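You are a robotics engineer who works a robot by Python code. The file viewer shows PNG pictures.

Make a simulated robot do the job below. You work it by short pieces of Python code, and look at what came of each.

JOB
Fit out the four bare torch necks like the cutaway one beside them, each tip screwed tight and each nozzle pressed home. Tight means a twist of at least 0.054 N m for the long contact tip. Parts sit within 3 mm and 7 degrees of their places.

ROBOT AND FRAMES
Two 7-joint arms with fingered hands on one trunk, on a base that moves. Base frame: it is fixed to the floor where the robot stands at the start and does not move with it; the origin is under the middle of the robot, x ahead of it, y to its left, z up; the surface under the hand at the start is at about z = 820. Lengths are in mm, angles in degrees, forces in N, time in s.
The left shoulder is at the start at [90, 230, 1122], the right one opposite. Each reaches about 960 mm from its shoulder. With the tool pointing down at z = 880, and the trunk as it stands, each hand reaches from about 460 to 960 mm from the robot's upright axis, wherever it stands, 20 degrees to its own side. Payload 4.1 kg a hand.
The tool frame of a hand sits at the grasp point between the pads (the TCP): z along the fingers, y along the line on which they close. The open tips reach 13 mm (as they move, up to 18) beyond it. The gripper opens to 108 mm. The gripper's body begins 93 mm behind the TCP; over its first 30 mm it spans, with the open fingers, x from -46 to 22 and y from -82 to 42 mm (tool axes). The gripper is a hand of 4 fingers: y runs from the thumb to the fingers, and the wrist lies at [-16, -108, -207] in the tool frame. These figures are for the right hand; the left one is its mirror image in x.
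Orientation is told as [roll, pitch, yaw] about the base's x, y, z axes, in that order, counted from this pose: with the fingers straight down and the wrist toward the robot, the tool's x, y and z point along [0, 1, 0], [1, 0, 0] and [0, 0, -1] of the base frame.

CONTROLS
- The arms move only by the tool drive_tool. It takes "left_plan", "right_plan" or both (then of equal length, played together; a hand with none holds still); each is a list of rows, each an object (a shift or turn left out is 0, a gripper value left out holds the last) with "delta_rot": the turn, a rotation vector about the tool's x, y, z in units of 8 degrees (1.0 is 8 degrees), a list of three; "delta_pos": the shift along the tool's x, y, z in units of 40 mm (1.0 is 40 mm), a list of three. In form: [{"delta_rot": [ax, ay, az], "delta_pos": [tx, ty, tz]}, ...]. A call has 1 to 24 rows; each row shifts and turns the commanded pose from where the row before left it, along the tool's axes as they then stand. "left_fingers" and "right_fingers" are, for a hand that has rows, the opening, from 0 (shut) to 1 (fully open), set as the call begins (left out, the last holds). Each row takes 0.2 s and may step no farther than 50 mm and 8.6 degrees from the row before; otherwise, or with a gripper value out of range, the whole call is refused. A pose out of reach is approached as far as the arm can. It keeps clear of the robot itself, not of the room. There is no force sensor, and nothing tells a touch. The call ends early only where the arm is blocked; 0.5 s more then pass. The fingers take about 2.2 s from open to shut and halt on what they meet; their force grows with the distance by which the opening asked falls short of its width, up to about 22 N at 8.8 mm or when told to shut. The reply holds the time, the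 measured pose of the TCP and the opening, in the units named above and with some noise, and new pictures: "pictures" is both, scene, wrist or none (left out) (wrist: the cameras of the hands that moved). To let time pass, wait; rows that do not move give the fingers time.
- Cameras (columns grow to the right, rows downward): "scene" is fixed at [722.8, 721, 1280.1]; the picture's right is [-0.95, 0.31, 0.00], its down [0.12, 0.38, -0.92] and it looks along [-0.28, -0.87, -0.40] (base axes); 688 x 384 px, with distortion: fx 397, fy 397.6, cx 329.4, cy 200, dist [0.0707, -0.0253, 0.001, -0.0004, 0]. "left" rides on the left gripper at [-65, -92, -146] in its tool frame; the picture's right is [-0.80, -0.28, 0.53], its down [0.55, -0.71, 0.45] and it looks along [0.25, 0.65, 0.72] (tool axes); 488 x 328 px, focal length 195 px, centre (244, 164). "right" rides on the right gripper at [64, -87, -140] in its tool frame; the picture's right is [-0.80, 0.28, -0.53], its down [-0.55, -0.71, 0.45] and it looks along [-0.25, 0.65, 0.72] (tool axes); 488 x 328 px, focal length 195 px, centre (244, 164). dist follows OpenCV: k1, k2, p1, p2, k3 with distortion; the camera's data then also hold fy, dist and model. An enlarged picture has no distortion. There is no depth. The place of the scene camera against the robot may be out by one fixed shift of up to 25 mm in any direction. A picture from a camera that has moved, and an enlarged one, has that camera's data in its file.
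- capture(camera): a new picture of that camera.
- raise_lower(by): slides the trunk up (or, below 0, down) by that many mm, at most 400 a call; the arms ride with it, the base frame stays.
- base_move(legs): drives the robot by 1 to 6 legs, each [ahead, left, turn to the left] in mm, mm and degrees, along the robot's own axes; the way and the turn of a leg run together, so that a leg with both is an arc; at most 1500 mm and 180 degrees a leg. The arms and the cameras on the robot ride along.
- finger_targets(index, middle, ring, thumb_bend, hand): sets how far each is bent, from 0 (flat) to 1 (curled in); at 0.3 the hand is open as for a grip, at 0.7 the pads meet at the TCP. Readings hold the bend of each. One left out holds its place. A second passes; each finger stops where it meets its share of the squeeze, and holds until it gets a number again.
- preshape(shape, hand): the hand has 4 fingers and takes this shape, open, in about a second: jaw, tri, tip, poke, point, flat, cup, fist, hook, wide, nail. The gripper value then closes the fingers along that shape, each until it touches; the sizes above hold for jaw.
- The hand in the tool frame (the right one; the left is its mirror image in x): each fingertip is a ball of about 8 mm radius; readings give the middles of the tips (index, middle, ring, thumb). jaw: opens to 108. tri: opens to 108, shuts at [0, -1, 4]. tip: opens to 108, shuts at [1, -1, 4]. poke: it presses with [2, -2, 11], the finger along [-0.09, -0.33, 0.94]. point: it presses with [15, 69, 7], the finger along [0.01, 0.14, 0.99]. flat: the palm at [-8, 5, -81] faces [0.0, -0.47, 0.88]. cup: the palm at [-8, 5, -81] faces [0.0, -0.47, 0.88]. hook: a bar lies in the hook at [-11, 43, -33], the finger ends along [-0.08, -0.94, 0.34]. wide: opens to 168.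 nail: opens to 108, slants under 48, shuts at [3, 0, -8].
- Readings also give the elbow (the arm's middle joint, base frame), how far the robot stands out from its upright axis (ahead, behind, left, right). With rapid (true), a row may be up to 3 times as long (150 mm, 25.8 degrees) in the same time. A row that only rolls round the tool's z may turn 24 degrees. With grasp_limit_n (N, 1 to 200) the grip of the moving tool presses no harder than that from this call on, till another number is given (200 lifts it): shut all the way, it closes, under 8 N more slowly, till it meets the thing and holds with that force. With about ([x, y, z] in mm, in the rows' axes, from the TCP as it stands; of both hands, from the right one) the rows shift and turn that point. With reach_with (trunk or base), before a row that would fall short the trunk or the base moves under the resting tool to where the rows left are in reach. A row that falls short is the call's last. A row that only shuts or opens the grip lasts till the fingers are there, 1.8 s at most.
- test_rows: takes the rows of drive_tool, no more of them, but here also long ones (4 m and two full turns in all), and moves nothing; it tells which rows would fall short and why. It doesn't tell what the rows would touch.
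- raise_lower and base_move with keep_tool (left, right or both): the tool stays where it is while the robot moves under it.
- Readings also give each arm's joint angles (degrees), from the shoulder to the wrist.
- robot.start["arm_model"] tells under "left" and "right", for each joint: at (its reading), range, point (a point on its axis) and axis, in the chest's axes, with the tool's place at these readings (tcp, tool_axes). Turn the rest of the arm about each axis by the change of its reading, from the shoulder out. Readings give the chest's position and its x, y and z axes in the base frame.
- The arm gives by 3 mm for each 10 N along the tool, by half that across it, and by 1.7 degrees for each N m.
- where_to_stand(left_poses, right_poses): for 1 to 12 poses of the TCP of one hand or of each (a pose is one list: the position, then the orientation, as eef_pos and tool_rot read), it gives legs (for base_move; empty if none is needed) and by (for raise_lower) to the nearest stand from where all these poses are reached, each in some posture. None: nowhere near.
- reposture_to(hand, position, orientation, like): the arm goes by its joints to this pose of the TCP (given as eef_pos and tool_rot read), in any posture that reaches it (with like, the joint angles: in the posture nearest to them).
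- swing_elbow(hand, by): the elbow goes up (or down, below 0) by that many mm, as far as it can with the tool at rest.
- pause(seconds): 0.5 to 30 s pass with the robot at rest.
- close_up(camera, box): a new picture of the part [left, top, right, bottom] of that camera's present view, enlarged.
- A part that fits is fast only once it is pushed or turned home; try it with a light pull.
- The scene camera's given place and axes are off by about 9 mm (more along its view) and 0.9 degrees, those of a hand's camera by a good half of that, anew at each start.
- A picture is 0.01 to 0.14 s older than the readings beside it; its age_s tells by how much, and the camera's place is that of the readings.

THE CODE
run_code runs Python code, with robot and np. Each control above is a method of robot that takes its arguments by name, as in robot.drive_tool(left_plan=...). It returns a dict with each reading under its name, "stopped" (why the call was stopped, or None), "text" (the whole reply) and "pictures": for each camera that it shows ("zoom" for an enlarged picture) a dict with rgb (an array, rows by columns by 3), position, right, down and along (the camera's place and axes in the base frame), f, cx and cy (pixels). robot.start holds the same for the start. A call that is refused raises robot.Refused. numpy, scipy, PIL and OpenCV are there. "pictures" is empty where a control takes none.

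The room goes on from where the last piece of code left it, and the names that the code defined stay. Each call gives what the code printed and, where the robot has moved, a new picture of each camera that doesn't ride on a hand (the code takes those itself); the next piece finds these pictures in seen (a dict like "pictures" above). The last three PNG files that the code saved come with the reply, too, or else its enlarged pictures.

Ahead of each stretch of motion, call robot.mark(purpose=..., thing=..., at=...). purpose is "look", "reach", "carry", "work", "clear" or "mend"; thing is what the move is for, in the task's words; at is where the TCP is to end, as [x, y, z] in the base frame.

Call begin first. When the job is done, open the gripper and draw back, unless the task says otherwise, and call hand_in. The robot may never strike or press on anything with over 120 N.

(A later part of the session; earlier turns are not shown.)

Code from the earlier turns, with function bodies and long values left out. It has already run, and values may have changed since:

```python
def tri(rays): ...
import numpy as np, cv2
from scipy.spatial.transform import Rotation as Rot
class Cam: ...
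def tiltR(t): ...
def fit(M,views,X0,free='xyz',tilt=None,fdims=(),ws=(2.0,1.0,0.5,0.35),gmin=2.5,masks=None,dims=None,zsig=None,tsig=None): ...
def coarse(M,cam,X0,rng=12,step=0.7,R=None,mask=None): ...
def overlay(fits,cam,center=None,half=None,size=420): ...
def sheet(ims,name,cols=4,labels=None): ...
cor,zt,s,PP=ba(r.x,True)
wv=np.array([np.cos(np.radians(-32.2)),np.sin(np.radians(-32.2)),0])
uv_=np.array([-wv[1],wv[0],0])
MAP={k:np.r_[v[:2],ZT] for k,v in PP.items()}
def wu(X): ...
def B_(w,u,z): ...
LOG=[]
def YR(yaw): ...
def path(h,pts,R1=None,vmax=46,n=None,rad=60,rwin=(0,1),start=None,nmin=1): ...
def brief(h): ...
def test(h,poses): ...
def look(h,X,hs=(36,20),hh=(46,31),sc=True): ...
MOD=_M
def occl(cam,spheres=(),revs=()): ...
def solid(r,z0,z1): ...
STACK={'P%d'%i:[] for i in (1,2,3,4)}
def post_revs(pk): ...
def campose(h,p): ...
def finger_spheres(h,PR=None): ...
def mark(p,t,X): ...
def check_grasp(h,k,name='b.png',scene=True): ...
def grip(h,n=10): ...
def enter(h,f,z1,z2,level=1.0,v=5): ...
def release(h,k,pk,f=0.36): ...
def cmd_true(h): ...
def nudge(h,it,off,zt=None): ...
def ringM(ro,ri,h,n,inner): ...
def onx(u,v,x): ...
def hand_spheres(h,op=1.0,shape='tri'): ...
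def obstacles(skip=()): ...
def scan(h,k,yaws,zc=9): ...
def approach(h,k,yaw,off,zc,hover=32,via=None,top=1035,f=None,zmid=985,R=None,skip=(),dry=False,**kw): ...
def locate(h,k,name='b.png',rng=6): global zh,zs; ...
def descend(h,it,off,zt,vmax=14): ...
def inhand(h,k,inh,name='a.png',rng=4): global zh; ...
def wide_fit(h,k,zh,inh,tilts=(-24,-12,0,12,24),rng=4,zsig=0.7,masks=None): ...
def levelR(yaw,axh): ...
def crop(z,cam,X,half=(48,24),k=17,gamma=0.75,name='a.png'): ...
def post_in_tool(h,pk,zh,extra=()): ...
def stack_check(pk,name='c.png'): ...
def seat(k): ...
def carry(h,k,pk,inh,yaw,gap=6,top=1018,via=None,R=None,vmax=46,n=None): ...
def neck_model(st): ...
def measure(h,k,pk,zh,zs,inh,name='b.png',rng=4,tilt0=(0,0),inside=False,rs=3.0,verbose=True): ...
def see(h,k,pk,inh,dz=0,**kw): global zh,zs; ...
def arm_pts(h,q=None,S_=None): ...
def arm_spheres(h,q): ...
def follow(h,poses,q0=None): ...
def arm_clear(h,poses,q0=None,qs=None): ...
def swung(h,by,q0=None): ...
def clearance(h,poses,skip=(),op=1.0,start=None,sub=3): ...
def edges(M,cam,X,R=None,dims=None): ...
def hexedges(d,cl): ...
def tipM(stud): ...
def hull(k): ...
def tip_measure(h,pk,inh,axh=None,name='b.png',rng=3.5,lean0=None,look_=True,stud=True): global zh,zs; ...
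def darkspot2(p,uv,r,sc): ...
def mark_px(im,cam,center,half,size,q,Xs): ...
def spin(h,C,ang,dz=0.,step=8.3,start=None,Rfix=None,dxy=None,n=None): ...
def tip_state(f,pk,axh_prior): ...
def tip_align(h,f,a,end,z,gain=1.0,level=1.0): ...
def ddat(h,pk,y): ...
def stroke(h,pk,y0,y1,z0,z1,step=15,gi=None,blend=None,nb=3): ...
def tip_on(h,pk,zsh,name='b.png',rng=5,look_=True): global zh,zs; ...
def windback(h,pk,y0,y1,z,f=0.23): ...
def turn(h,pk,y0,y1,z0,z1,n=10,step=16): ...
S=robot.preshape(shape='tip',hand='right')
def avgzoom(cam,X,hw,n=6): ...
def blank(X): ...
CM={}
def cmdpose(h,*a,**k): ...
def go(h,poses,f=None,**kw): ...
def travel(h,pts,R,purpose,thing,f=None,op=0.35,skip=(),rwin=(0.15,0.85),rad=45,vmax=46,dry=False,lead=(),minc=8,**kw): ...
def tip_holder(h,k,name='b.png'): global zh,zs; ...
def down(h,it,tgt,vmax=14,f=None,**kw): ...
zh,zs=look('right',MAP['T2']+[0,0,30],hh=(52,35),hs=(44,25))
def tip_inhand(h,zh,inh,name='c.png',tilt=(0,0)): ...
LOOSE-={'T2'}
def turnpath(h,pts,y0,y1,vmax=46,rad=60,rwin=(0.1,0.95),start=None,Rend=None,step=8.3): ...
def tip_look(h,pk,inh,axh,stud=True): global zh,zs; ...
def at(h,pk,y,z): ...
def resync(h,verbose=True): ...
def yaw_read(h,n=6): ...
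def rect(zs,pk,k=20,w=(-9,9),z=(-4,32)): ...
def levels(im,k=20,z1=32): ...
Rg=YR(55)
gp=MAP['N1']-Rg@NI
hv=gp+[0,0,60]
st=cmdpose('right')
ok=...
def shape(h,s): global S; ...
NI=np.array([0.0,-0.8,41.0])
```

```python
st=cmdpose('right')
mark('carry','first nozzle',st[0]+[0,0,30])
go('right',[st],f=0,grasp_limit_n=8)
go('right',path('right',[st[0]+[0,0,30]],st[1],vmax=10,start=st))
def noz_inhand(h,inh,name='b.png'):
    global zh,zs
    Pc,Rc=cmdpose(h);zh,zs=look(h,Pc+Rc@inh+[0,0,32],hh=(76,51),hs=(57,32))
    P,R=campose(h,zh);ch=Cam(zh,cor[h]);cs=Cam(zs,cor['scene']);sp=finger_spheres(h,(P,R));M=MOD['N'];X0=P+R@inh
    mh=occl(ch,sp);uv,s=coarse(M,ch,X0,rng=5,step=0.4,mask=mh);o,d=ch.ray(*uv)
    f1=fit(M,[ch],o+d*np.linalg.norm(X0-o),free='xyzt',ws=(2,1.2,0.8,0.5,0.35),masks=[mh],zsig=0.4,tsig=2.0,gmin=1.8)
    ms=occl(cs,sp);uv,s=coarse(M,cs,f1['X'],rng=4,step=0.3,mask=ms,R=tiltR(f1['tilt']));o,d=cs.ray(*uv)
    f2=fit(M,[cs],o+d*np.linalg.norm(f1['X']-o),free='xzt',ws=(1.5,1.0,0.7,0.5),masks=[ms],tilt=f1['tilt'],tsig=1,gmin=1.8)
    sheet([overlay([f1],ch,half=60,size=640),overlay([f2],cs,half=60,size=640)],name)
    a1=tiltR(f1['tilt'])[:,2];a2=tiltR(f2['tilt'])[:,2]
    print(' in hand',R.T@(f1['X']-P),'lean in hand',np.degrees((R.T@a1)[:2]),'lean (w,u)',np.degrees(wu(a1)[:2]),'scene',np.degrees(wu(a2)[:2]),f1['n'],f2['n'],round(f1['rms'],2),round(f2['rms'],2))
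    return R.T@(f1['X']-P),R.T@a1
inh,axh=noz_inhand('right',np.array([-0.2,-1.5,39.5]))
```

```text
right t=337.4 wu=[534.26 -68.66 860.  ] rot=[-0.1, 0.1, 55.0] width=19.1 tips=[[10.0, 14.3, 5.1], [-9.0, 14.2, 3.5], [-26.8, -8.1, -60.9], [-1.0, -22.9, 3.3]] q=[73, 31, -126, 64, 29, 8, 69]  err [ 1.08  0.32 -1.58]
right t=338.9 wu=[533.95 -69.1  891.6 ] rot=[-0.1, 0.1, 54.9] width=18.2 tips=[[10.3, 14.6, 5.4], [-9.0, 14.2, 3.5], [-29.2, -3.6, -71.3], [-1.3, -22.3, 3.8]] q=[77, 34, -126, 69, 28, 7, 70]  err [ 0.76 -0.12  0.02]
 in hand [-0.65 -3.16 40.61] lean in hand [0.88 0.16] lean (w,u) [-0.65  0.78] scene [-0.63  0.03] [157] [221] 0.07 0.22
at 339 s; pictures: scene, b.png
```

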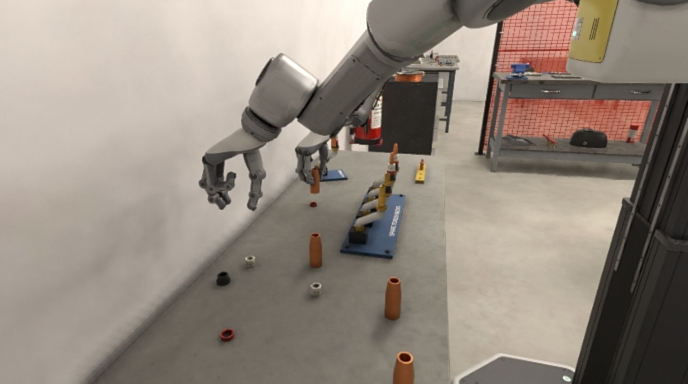

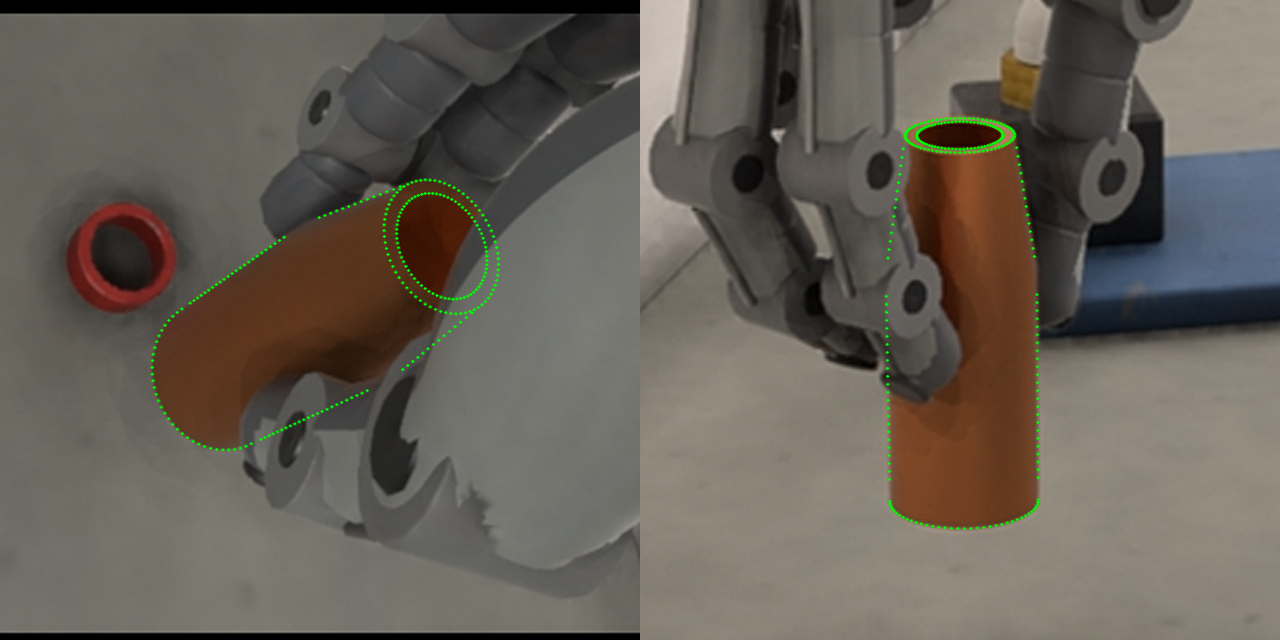

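```python
LOOSE-={'N1'}
st=cmdpose('right');Rg=levelR(45,axh);hv=MAP['P1']+ddat('right','P1',45)+[0,0,36]-Rg@inh
ok=travel('right',[st[0]+[0,0,110],B_(420,-95,1072),hv+[0,0,22],hv],Rg,'carry','first nozzle onto the first neck',op=0.25,rad=60,vmax=40)
def noz_see(h,pk,inh,axh,zf,name='b.png'):
    """foot of the held nozzle against the neck"""
    global zh,zs
    zh,zs=look(h,MAP[pk]+[0,0,(zf+45-40)/2],hh=(84,56),hs=(66,37))
    P,R=campose(h,zh);ch=Cam(zh,cor[h]);cs=Cam(zs,cor['scene']);sp=finger_spheres(h,(P,R));M=MOD['N'];X0=P+R@inh
    a0=R@axh;t0=np.degrees([-a0[1],a0[0]])
    mh=occl(ch,sp);uv,s=coarse(M,ch,X0,rng=3,step=0.3,mask=mh,R=tiltR(t0));o,d=ch.ray(*uv)
    f1=fit(M,[ch],o+d*np.linalg.norm(X0-o),free='xyzt',ws=(1.2,0.8,0.5,0.35),masks=[mh],zsig=0.4,tilt=t0,tsig=1.5,gmin=1.8);a1=tiltR(f1['tilt'])[:,2]
    NM=neck_model(STACK[pk]);mn=occl(ch,sp,[(solid(14.3,-0.5,72),f1['X'],tiltR(f1['tilt'])),(hull('T'),MAP[pk],np.eye(3))])
    near=[r for q in STACK if int(q[1])>int(pk[1]) for r in post_revs(q)]
    near+=[(solid(14.5,0,72),MAP[q]+[0,0,-40],np.eye(3)) for q in STACK if int(q[1])>int(pk[1]) and 'N' in STACK[q]]
    ms=occl(cs,sp,near);uv,s=coarse(M,cs,f1['X'],rng=4,step=0.25,mask=ms,R=tiltR(f1['tilt']));o,d=cs.ray(*uv)
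    f2=fit(M,[cs],o+d*np.linalg.norm(f1['X']-o),free='xzt',ws=(1.2,0.8,0.6,0.4),masks=[ms],tilt=f1['tilt'],tsig=0.7,gmin=1.8);a2=tiltR(f2['tilt'])[:,2]
    uv,s=coarse(NM,ch,MAP[pk],rng=4,step=0.3,mask=mn);dz=0.
    for itn in range(3):
        fn=fit(NM,[ch],ch.onz(*uv,MAP[pk][2]+dz),free='xy',ws=(1.0,0.6,0.4,0.3),masks=[mn],gmin=1.8);fn['col']=(255,0,255);dd=fn['X']-MAP[pk];uv=ch.proj(fn['X'])
        ch2=Cam(zh,cor[h]);ch2.o=ch2.o-dd;Xa=f1['X']-dd
        C,e=tri([cs.ray(*cs.proj(f2['X']+a2*5)),ch2.ray(*ch2.proj(Xa+a1*5))])
        if itn<2: dz+=float(np.clip((Xa+a1*5-C)[2]*0.75,-4,4))
    v=C-cs.o;sr=np.cross(v,[0,0,1.]);sr/=np.linalg.norm(sr);ax=a1+sr*((a2-a1)@sr)*0.9;ax/=np.linalg.norm(ax)
    C=C+sr*((f2['X']+a2*5-C)@sr)
    f=dict(X=C-ax*5,ax=ax,dd=dd,f1=f1,f2=f2,inh=R.T@(f1['X']-P),axh=R.T@ax);f['off']=f['X']-MAP[pk]-0.13*wv
    c=MAP[pk]+[0,0,(zf+60-50)/2];hf=(zf+60+50)/2+6
    sheet([overlay([f1,fn],ch,center=c+dd,half=hf*0.8,size=680),overlay([f2,dict(X=MAP[pk]+0.13*wv,M=NM,dims={},tilt=(0,0),col=(255,0,255))],cs,center=c,half=hf,size=680)],name)
    print(' foot-neck',wu(f['off']),'lean',np.degrees(wu(ax)[:2]),'hand',np.degrees(wu(a1)[:2]),'scene',np.degrees(wu(a2)[:2]),'rms',round(f1['rms'],2),round(f2['rms'],2),f1['n'],f2['n'],'\n in hand',f['inh'],'gap',np.round(e[0]*2,2),'single',wu(Xa-MAP[pk]),'neck',wu(dd),round(fn['rms'],2),fn['n'])
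    return f
if ok: f=noz_see('right','P1',inh,axh,36)
```

```text
rows 12 clear [('P1', (32.6, 34)), ('R1', (54.3, 0)), ('P2', (63.4, 0)), ('wall', (65.0, 45))] every row is in reach
right t=341.9 wu=[ 310.13 -114.91 1048.1 ] rot=[1.1, -0.1, 45.0] width=18.2 tips=[[9.8, 14.0, 4.7], [-9.0, 14.2, 3.5], [-29.2, -3.6, -71.3], [-1.3, -22.3, 3.8]] q=[86, 68, -124, 132, 7, -30, 88]  err [ 0.65 -1.82 -1.05]
 foot-neck [-0.11 -0.98 36.31] lean [ 0.24 -0.24] hand [ 0.29 -0.23] scene [ 0.57 -3.87] rms 0.12 0.25 [159] [224] 
 in hand [-0.55 -3.31 40.69] gap 0.24 single [ 0.29 -0.96 36.24] neck [ 0.12  0.11 -0.86] 0.24 [273]
at 342 s; pictures: scene, b.png
```

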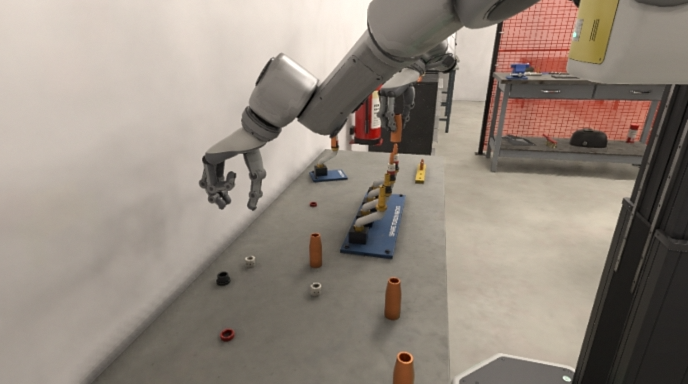

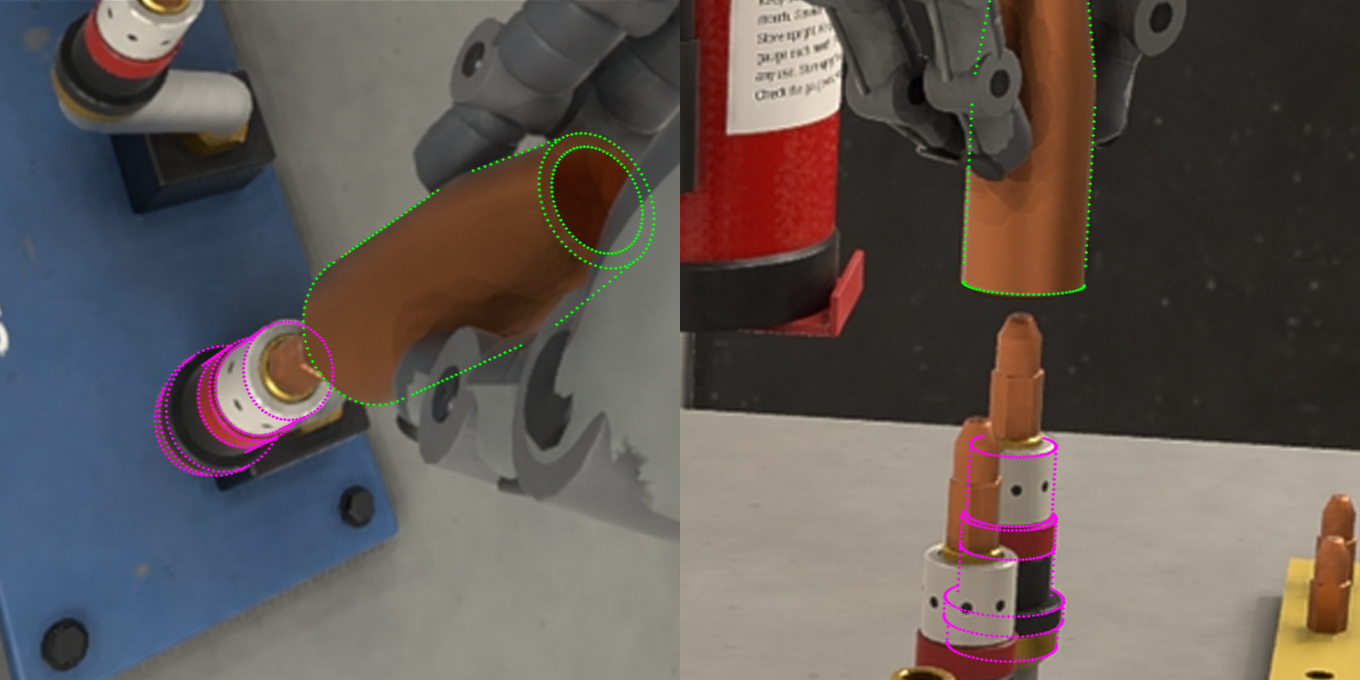

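```python
def noz_to(h,f,z,gain=1.0,level=1.0):
    Pc,Rc=cmdpose(h);E=Pc+Rc@f['inh'];Q=Rot.from_rotvec(np.cross(f['ax'],[0,0,1.])*level).as_matrix()
    return E+Q@(Pc-E)+np.r_[-f['off'][:2]*gain,z-f['off'][2]],Q@Rc
t,R=noz_to('right',f,2.5,gain=0.9);st=cmdpose('right')
mark('carry','first nozzle onto the first neck',t)
go('right',path('right',[np.r_[t[:2],st[0][2]-6],t],R,vmax=10,rad=4,start=st))
f=noz_see('right','P1',f['inh'],f['axh'],2.5)
```

```text
right t=343.4 wu=[ 309.47 -113.67 1013.9 ] rot=[0.6, -0.1, 45.0] width=18.2 tips=[[9.8, 14.0, 4.7], [-9.0, 14.2, 3.5], [-29.2, -3.6, -71.3], [-1.3, -22.3, 3.8]] q=[80, 65, -122, 128, 2, -31, 89]  err [ 0.06 -1.63 -1.44]
 foot-neck [-0.06  1.05  1.11] lean [0.09 0.08] hand [-0.05  0.06] scene [ 0.48 -3.92] rms 0.11 0.28 [157] [204] 
 in hand [-0.54 -3.34 40.53] gap 0.29 single [0.4  1.06 1.08] neck [ 0.13  0.73 -0.45] 0.22 [208]
at 343 s; pictures: scene, b.png
```

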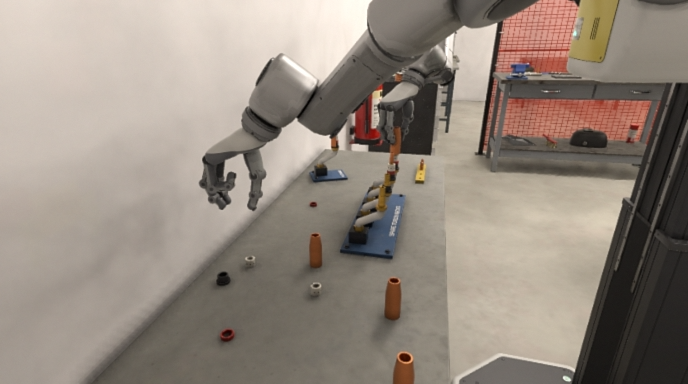

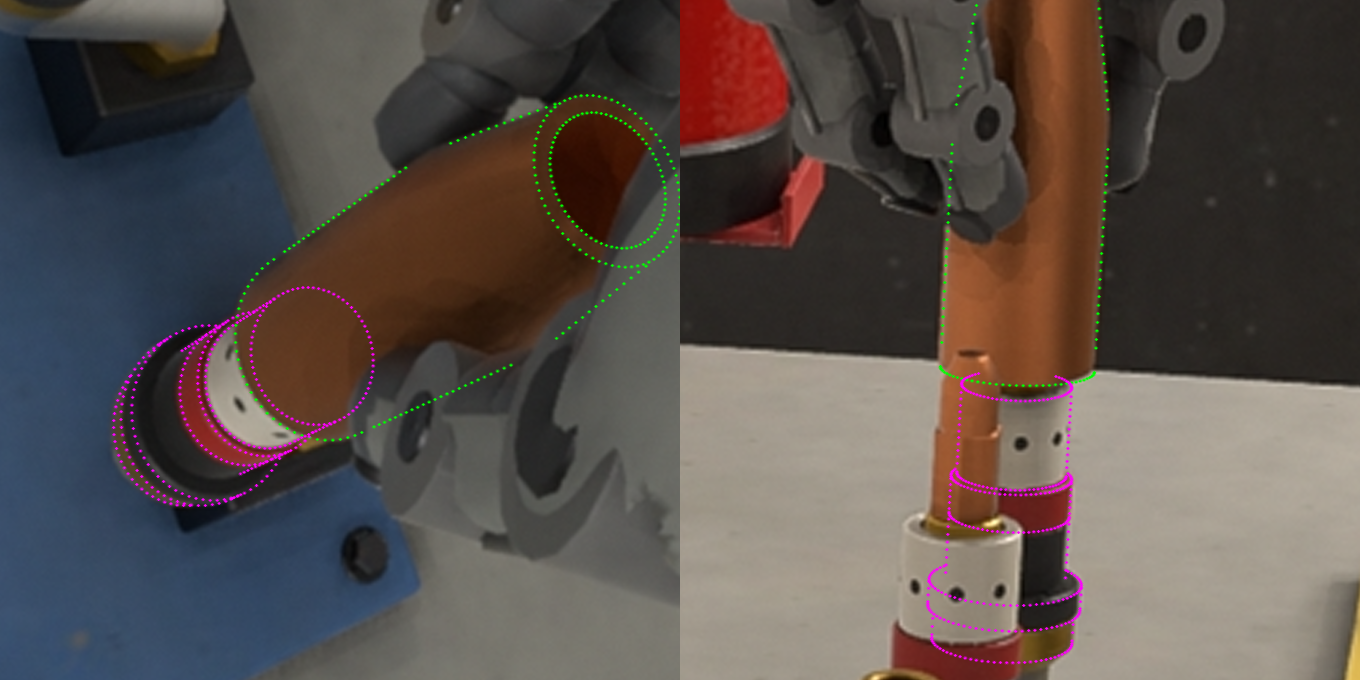

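```python
t,R=noz_to('right',f,-15.5,gain=0.7,level=0);st=cmdpose('right')
mark('carry','first nozzle onto the first neck',t)
go('right',[(np.r_[t[:2],st[0][2]-1],R)]+path('right',[t],R,vmax=6,start=(np.r_[t[:2],st[0][2]-1],R)))
f=noz_see('right','P1',f['inh'],f['axh'],-15.5)
```

```text
right t=345.1 wu=[ 308.74 -113.07  999.1 ] rot=[0.6, -0.1, 45.0] width=18.9 tips=[[9.5, 14.0, 4.2], [-9.0, 14.2, 3.5], [-29.2, -3.6, -71.3], [-1.3, -22.3, 3.8]] q=[77, 64, -121, 127, 0, -31, 89]  err [-0.72 -0.3   0.37]
 foot-neck [ -0.92   1.43 -13.55] lean [ 0.04 -0.56] hand [ 0.36 -0.53] scene [ 0.34 -4.3 ] rms 0.12 0.26 [154] [202] 
 in hand [-0.17 -3.29 40.38] gap 0.05 single [ -0.85   1.43 -13.6 ] neck [ 0.69 -0.09 -0.61] 0.24 [127]
at 345 s; pictures: scene, b.png
```

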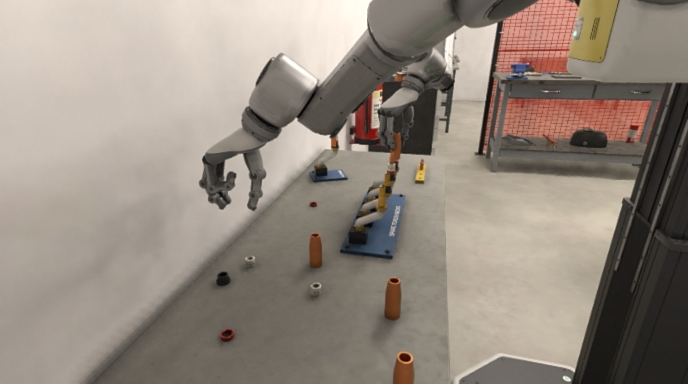

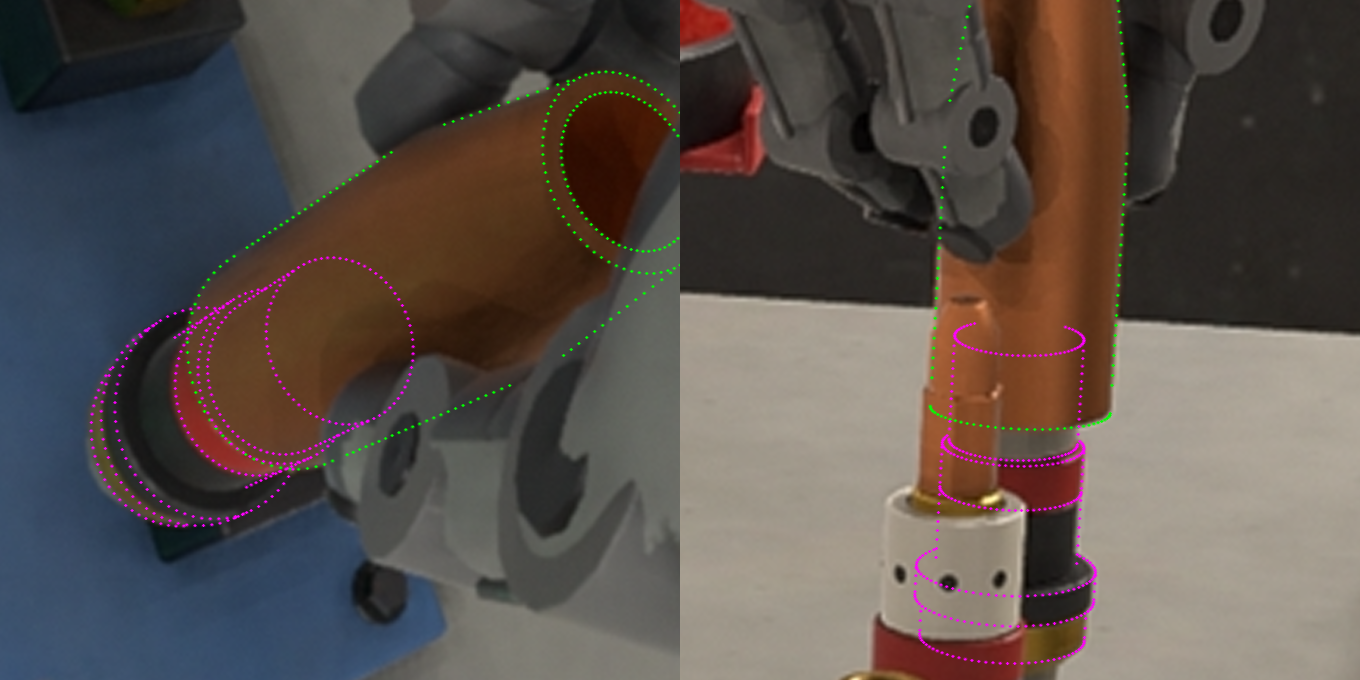

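```python
t,R=noz_to('right',f,-25,gain=0.85,level=0.5);st=cmdpose('right')
mark('carry','first nozzle onto the first neck',t)
p1=np.r_[t[:2],st[0][2]-2]
go('right',[(p1,R)]+path('right',[t],R,vmax=3.5,start=(p1,R)))
f=noz_see('right','P1',f['inh'],f['axh'],-25)
```

```text
right t=346.5 wu=[ 308.83 -113.96  986.8 ] rot=[0.2, 0.2, 45.0] width=18.9 tips=[[9.5, 14.0, 4.2], [-9.0, 14.2, 3.5], [-29.2, -3.6, -71.3], [-1.3, -22.3, 3.8]] q=[76, 64, -121, 126, 0, -31, 89]  err [-1.4  -0.17 -0.47]
 foot-neck [  0.01  -0.41 -24.5 ] lean [ 0.34 -0.08] hand [ 0.54 -0.06] scene [ 0.68 -4.06] rms 0.09 0.27 [154] [192] 
 in hand [ 0.13 -3.76 39.68] gap 0.27 single [ -0.21  -0.42 -24.4 ] neck [1.36 0.32 1.11] 0.19 [94]
at 347 s; pictures: scene, b.png
```

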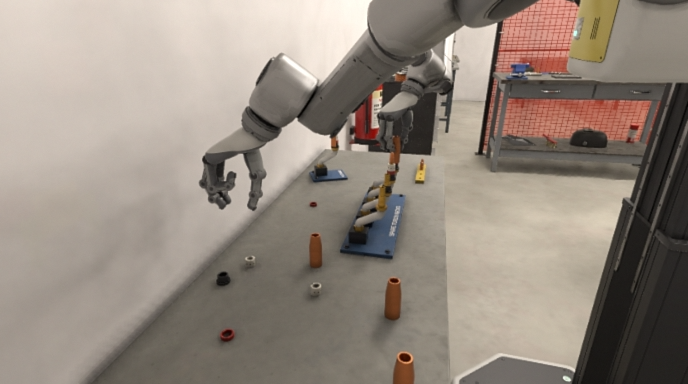

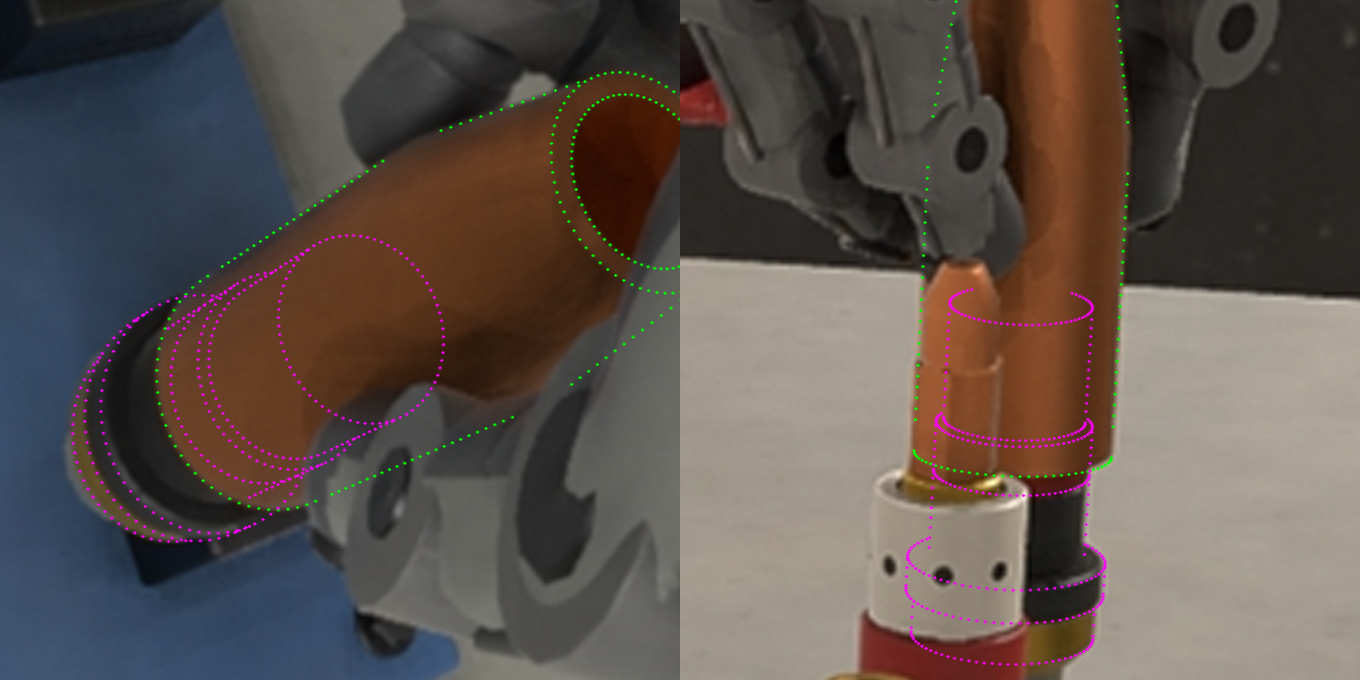

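```python
t,R=noz_to('right',f,-41,gain=0.3,level=0);st=cmdpose('right')
mark('work','press the first nozzle home',t)
go('right',path('right',[t],R,vmax=3.5,start=st),f=0,grasp_limit_n=16)
def noz_z(h,pk,zf,name='b.png',look_=True):
    """height of the nozzle on the neck, from the scene camera, and a look from the hand"""
    global zh,zs
    if look_: zh,zs=look(h,MAP[pk]+[0,0,-8],hh=(84,56),hs=(52,29.5))
    cs=Cam(zs,cor['scene']);P,R=campose(h,zh);sp=finger_spheres(h,(P,R));M=MOD['N']
    near=[r for q in STACK if int(q[1])>int(pk[1]) for r in post_revs(q)]
    near+=[(solid(14.5,0,72),MAP[q]+[0,0,-40],np.eye(3)) for q in STACK if int(q[1])>int(pk[1]) and 'N' in STACK[q]]
    ms=occl(cs,sp,near);X0=MAP[pk]+[0,0,zf];uv,s=coarse(M,cs,X0,rng=5,step=0.25,mask=ms);o,d=cs.ray(*uv)
    f2=fit(M,[cs],o+d*np.linalg.norm(X0-o),free='xzt',ws=(1.2,0.8,0.6,0.4),masks=[ms],tsig=0.1,gmin=1.8)
    o,d=cs.ray(*cs.proj(f2['X']));X=o+d*((MAP[pk]-o)@uv_)/(d@uv_)
    ch=Cam(zh,cor[h])
    sheet([overlay([blank(MAP[pk])],ch,center=MAP[pk]+[0,0,-15],half=45,size=680),overlay([f2],cs,center=MAP[pk]+[0,0,-8],half=48,size=680)],name)
    print(' foot-neck',wu(X-MAP[pk]-0.13*wv),'lean w',round(float(np.degrees(tiltR(f2['tilt'])[:,2]@wv)),2),f2['n'],round(f2['rms'],2))
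    return (X-MAP[pk])[2]
z=noz_z('right','P1',-37)
```

```text
right t=348.4 wu=[ 309.44 -114.75  975.  ] rot=[0.3, 0.2, 45.0] width=16.5 tips=[[9.8, 14.4, 5.2], [-9.0, 14.2, 3.5], [-29.2, -3.6, -71.3], [-0.9, -21.3, 2.8]] q=[73, 63, -120, 124, -1, -31, 89]  err [-0.78 -1.09  4.24]
 foot-neck [ -0.2    0.   -35.63] lean w 1.07 [177] 0.28
at 348 s; pictures: scene, b.png
```

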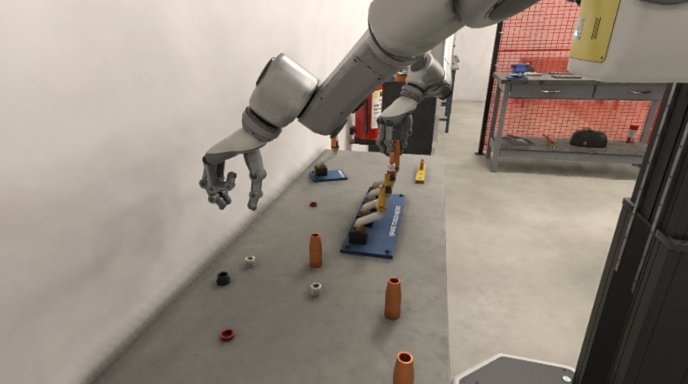

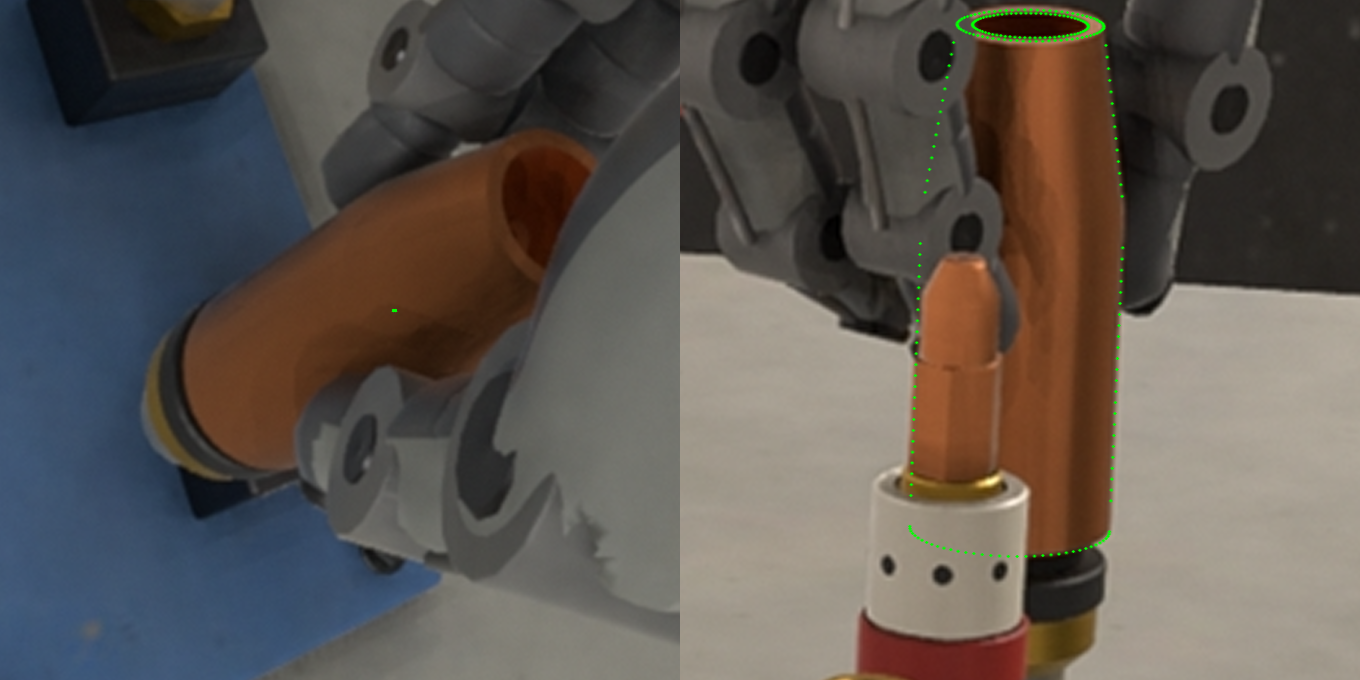

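```python
st=cmdpose('right');t=st[0]+[0,0,-7]+0.4*wv*0
mark('work','press the first nozzle home',t)
go('right',path('right',[t],st[1],vmax=2.5,start=st),f=0,grasp_limit_n=200)
z=noz_z('right','P1',-39)
```

```text
right t=349.5 wu=[ 310.34 -113.36  969.6 ] rot=[0.2, 0.1, 45.0] width=15.7 tips=[[10.9, 13.4, 3.7], [-9.0, 12.7, 2.3], [-29.2, -3.6, -71.3], [-0.9, -21.3, 2.8]] q=[72, 62, -119, 123, -2, -31, 89]  err [0.12 0.3  5.84]
 foot-neck [ -0.09   0.   -39.88] lean w 0.1 [176] 0.26
at 349 s; pictures: scene, b.png
```

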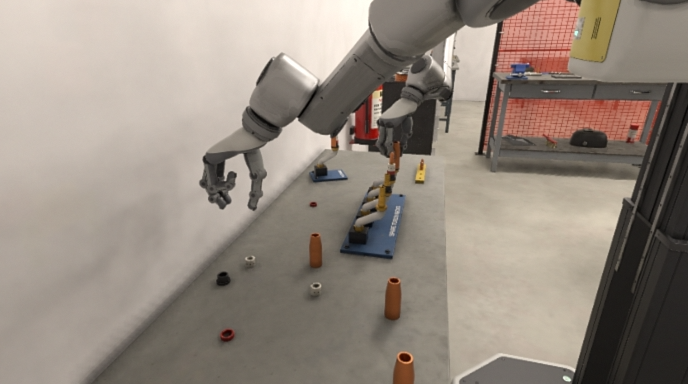

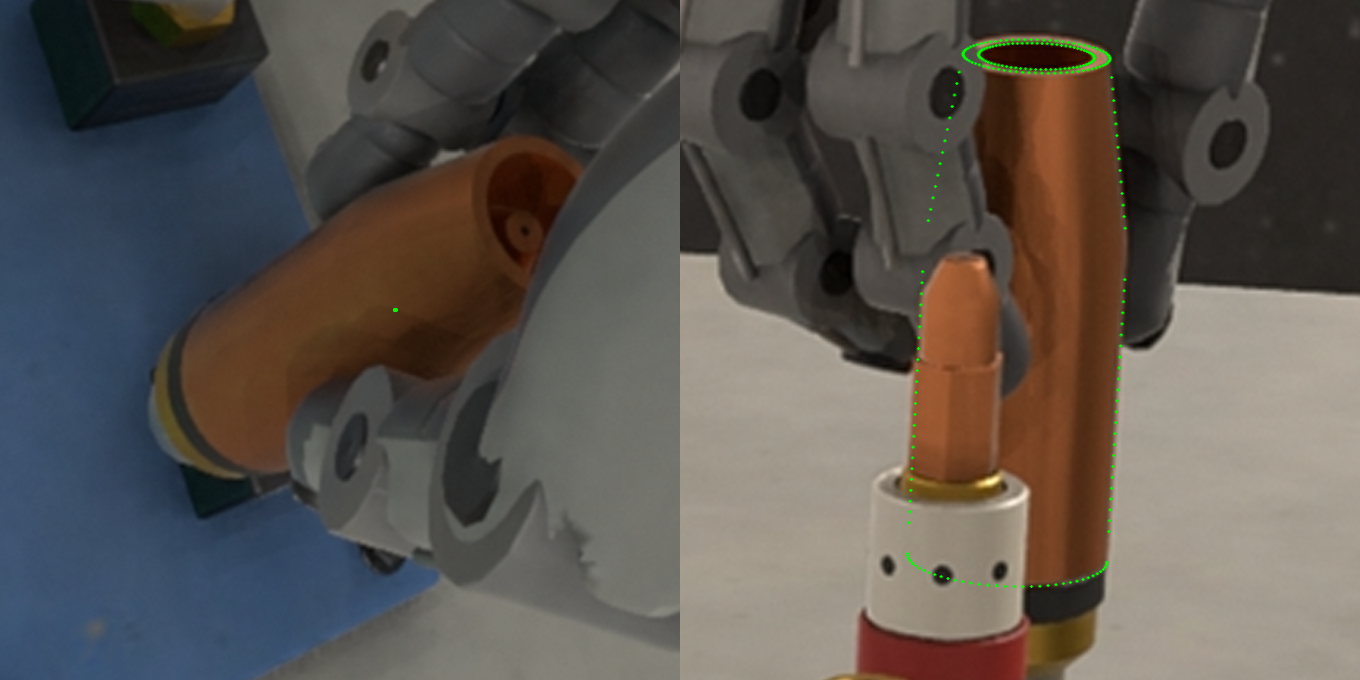

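```python
st=cmdpose('right');t=st[0]+[0,0,9]
mark('work','light pull on the first nozzle',t)
go('right',path('right',[t],st[1],vmax=3.5,start=st),f=0,grasp_limit_n=3)
z=noz_z('right','P1',-39)
```

```text
right t=350.9 wu=[ 309.96 -115.38  971.9 ] rot=[0.3, 0.1, 45.0] width=17.9 tips=[[9.6, 14.7, 5.3], [-10.2, 14.6, 4.1], [-27.8, -5.7, -67.4], [-0.9, -21.8, 2.5]] q=[74, 63, -120, 124, -2, -31, 90]  err [-0.27 -1.71 -0.86]
 foot-neck [ -0.13  -0.   -40.01] lean w 0.26 [182] 0.32
at 351 s; pictures: scene, b.png
```

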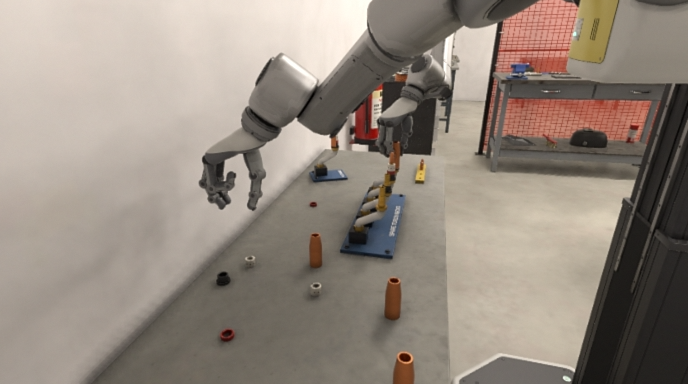

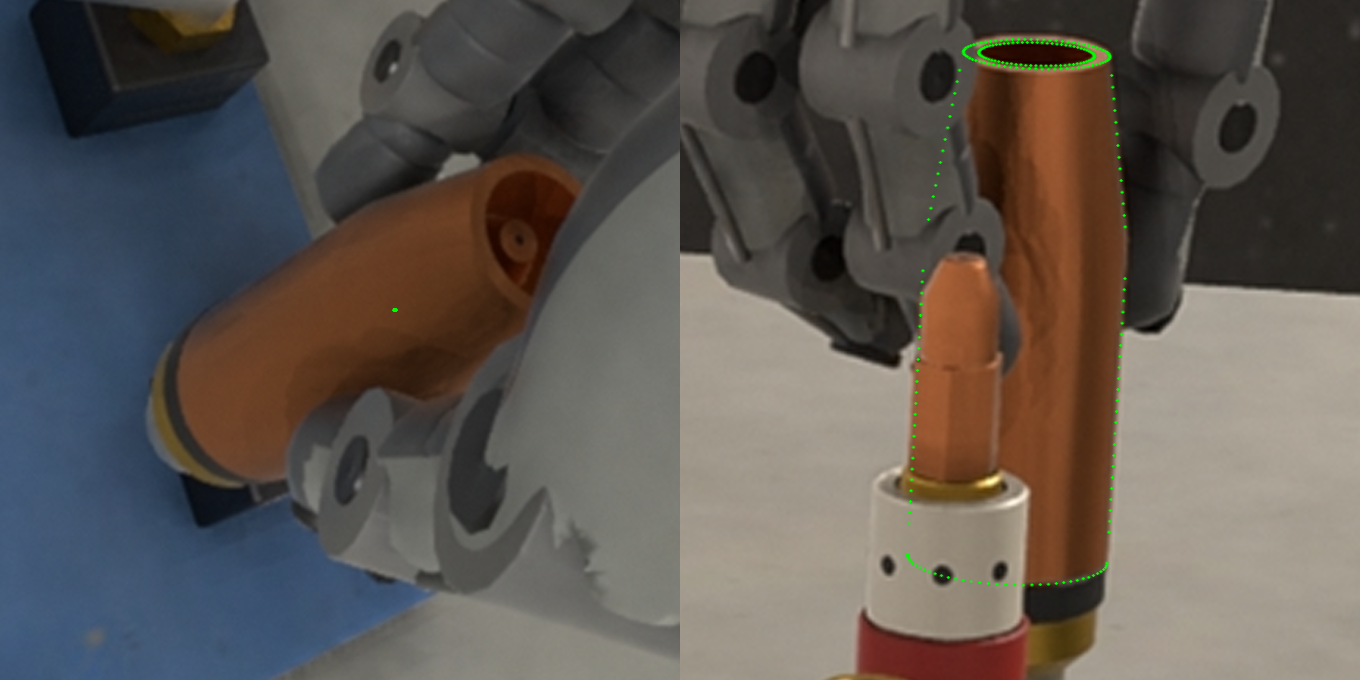

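```python
STACK['P1'].append('N') if 'N' not in STACK['P1'] else None
RI=np.array([-0.3,-1.0,12.4])
st=cmdpose('right')
for y in (45,60,70,80,90):
    Rg=YR(y);gp=MAP['R1']-Rg@RI;hv=gp+[0,0,30]
    pts=[st[0]+[0,0,75],np.r_[hv[:2],1030],hv]
    pp=[st]+path('right',pts,Rg,rad=40,rwin=(0.15,0.85),start=st)+path('right',[gp],Rg,start=(hv,Rg))
    print(y,len(pp),test('right',pp)[:22],clearance('right',pp,op=0.42,start=st,skip=('R1',))[:5])
```

```text
45 15 every row is in reach
 [('P1', (-6.8, 34)), ('P2', (40.5, 7)), ('P1n', (41.5, 34)), ('arm:P1', (59.9, 0)), ('P2n', (68.2, 0))]
60 15 every row is in reach
 [('P1', (-6.8, 34)), ('P2', (40.5, 7)), ('P1n', (41.5, 34)), ('P2n', (68.2, 0)), ('arm:P1', (91.9, 0))]
70 15 every row is in reach
 [('P1', (-6.8, 34)), ('P2', (40.5, 7)), ('P1n', (41.5, 34)), ('P2n', (68.2, 0)), ('arm:cut', (81.6, 0))]
80 15 every row is in reach
 [('P1', (-6.8, 34)), ('P2', (40.5, 7)), ('P1n', (41.5, 34)), ('arm:cut', (61.3, 0)), ('P2n', (68.2, 0))]
90 15 every row is in reach
 [('P1', (-6.8, 34)), ('P2', (40.5, 7)), ('P1n', (41.5, 34)), ('arm:cut', (43.9, 0)), ('arm:wall', (61.3, 0))]
at 351 s; pictures: scene
```

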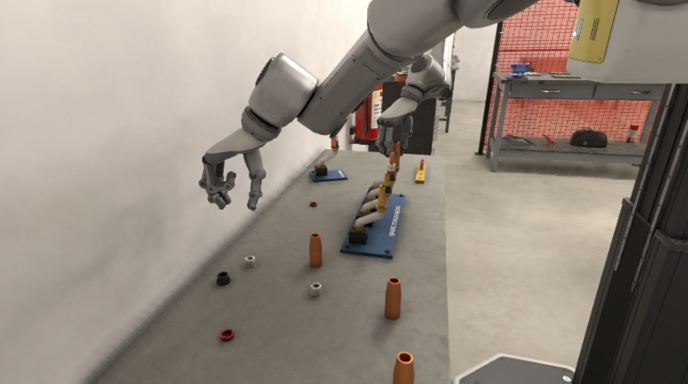

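```python
hs_=hand_spheres('right',0.42);print(hs_[34] if not isinstance(hs_,tuple) else (hs_[0][34],hs_[1][34]))
Rg=YR(62);gp=MAP['R1']-Rg@RI;hv=gp+[0,0,30]
pts=[st[0]+[0,0,78],np.r_[hv[:2],1030],hv]
pp=path('right',pts,Rg,rad=35,rwin=(0.15,0.85),start=st)
print([ (np.round(wu(p-MAP['P1']),0).tolist(),clearance('right',[(p,r)],op=0.42)[0]) for p,r in pp[:5]])
```

```text
(array([ -1.  , -21.04,   3.  ]), np.float64(10.0))
[([4.0, 1.0, 15.0], ('P1', (-6.4, 34))), ([4.0, 1.0, 46.0], ('P1', (1.4, 34))), ([27.0, 9.0, 76.0], ('P1', (30.8, 34))), ([68.0, 23.0, 73.0], ('P1', (45.8, 34))), ([108.0, 37.0, 69.0], ('P1', (79.7, 37)))]
at 351 s; pictures: none, as the robot has not moved
```

```python
ok=travel('right',pts,Rg,'reach','red ring on the bench',f=0.4,op=0.42,skip=('P1',),lead=[st],rad=35,grasp_limit_n=10)
if ok: it=locate('right','R1')
```

```text
rows 14 clear [('R1', (23.6, 34)), ('P2', (40.5, 7)), ('P1n', (41.5, 34)), ('P2n', (68.2, 0))] every row is in reach
right t=355.1 wu=[527.43 -41.3  862.  ] rot=[0.2, -0.1, 61.9] width=42.9 tips=[[8.9, 28.6, 5.3], [-9.7, 29.2, 3.7], [-26.3, -8.4, -60.1], [-1.7, -30.4, 3.8]] q=[75, 28, -129, 62, 29, 14, 67]  err [-1.28 -1.5  -1.73]
part in tool [-2.65  1.35 42.27] on plane [-2.05  0.56 40.62] rms 0.06 [215] vs map [ 0.92  1.52 -1.65]
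at 355 s; pictures: scene, b.png
```

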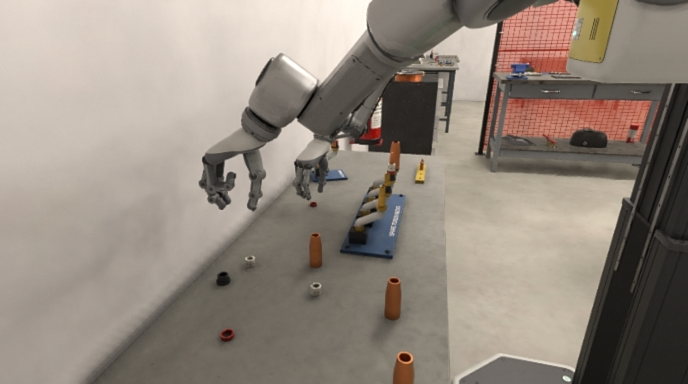

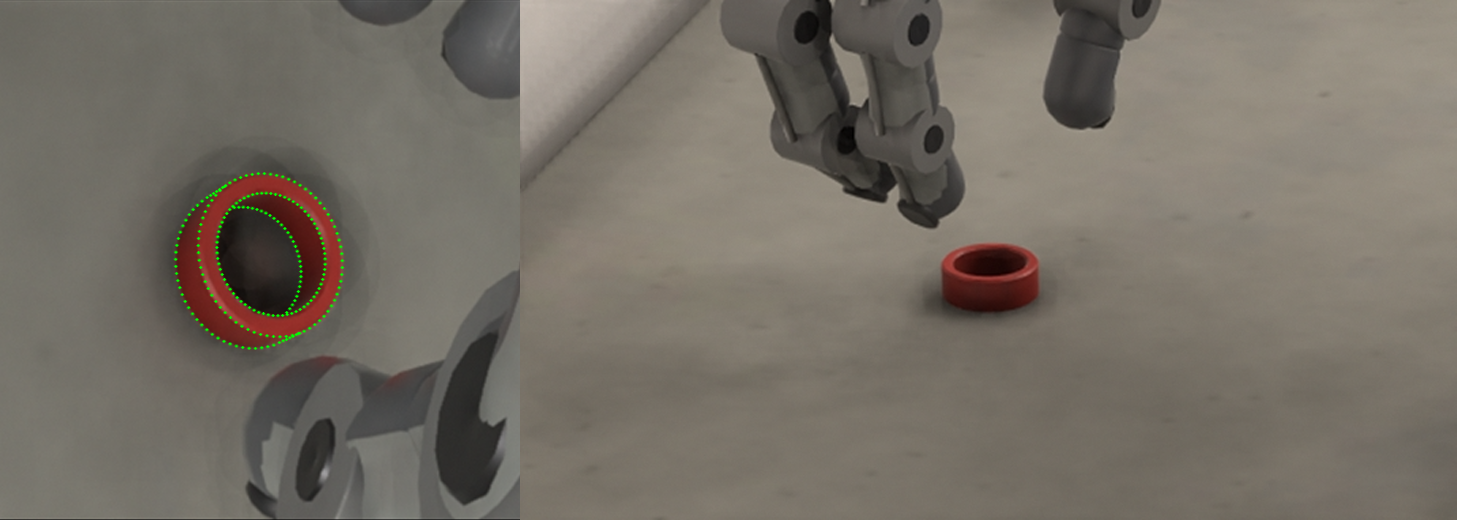

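```python
print(it)
down('right',(-2.4,1.0,41.6),RI+[0,0,0.5],vmax=10,f=0.27)
it=locate('right','R1')
```

```text
[-2.41  1.03 41.61]
right t=357.0 wu=[530.73 -38.28 834.7 ] rot=[0.1, -0.2, 61.9] width=29.5 tips=[[9.9, 22.0, 3.8], [-9.9, 22.3, 3.8], [-26.3, -8.4, -60.1], [-0.8, -23.1, 2.4]] q=[72, 24, -130, 54, 31, 16, 66]  err [-0.78  0.74 -0.33]
part in tool [ 0.04 -3.04 14.3 ] on plane [ 0.58 -3.77 12.94] rms 0.07 [185] vs map [ 0.76  0.58 -1.36]
at 357 s; pictures: scene, b.png
```

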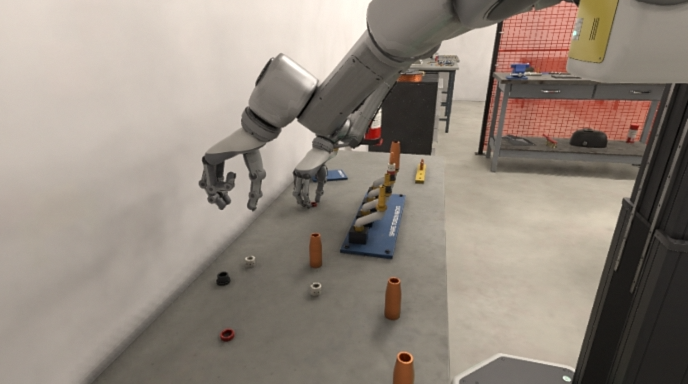

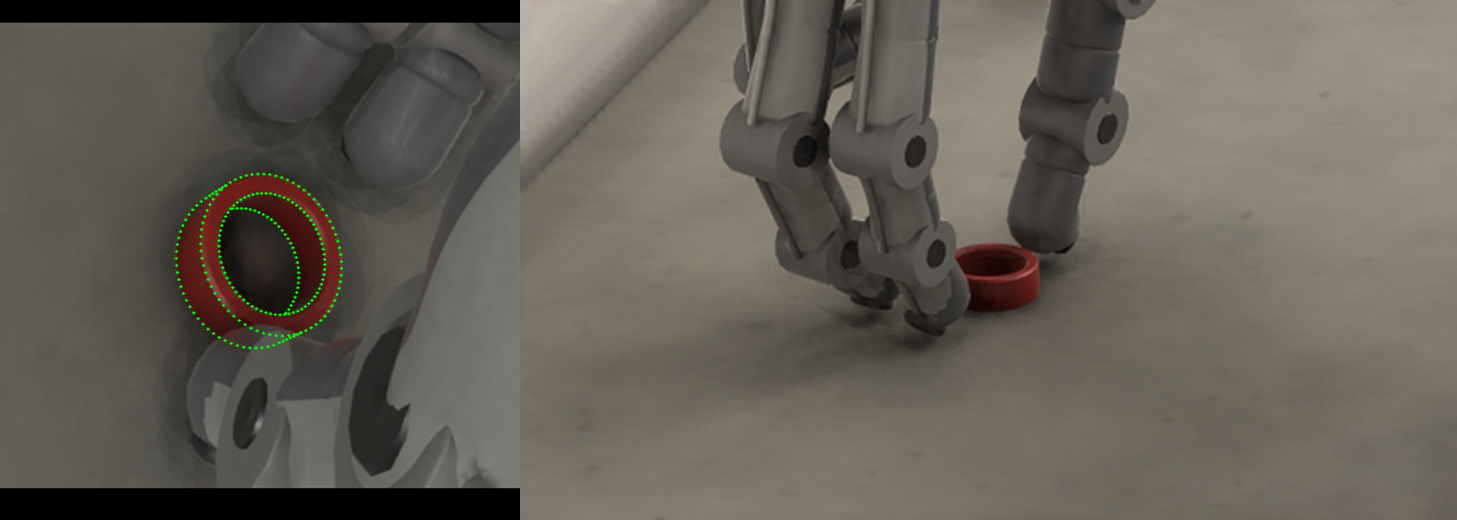

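```python
Pc,Rc=cmdpose('right');d=(it-RI)*np.array([0.7,0.7,1.0]);t=Pc+Rc@d
go('right',[(t,Rc)])
it=locate('right','R1',name='a.png');print(it)
if abs(it[0]+0.3)<1.2 and abs(it[1]+1)<1.5 and 11.3<it[2]<13.2:
    mark('carry','red ring',t+[0,0,20])
    go('right',[(t,Rc)],f=0.150,grasp_limit_n=1.5)
    go('right',path('right',[t+[0,0,20]],Rc,vmax=7,start=(t,Rc)))
    Pc,Rc=cmdpose('right');zh,zs=look('right',Pc+Rc@[0,0,10])
    f1,inh,axh=wide_fit('right','R',zh,it);print(inh,np.degrees(axh[:2]))
    sheet([overlay([f1],Cam(zh,cor['right']),half=30,size=640),overlay([f1],Cam(zs,cor['scene']),half=30,size=640)],'b.png')
```

```text
right t=357.5 wu=[529.99 -39.92 833.  ] rot=[0.1, -0.2, 61.9] width=29.5 tips=[[9.9, 22.0, 3.8], [-9.9, 22.3, 3.8], [-26.3, -8.4, -60.1], [-0.8, -23.1, 2.4]] q=[72, 24, -130, 54, 31, 16, 66]  err [-0.4   0.35 -0.67]
part in tool [ 0.39 -1.43 12.84] on plane [ 0.49 -1.57 12.58] rms 0.06 [199] vs map [ 0.43  0.84 -0.26]
[ 0.43 -1.48 12.74]
right t=358.6 wu=[529.94 -39.84 833.2 ] rot=[0.1, -0.2, 61.9] width=16.2 tips=[[9.6, 15.8, 5.2], [-10.5, 15.1, 3.9], [-27.2, -8.3, -60.6], [0.2, -18.0, 3.0]] q=[72, 24, -130, 54, 31, 16, 66]  err [-0.46  0.43 -0.47]
right t=360.1 wu=[530.78 -41.55 853.3 ] rot=[0.1, -0.2, 61.9] width=14.6 tips=[[8.3, 16.4, 6.2], [-9.4, 14.1, 4.1], [-27.2, -8.3, -60.6], [-1.3, -18.2, 3.8]] q=[74, 27, -130, 59, 30, 15, 67]  err [ 0.39 -1.28 -0.37]
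in hand [ 0.01  0.29 14.82] lean in tool x,y [-0.39 -2.93] tilt [ 1.8  -2.34] rms 0.07 [153] [222]
[ 0.01  0.29 14.82] [-0.39 -2.92]
at 360 s; pictures: scene, a.png, b.png
```

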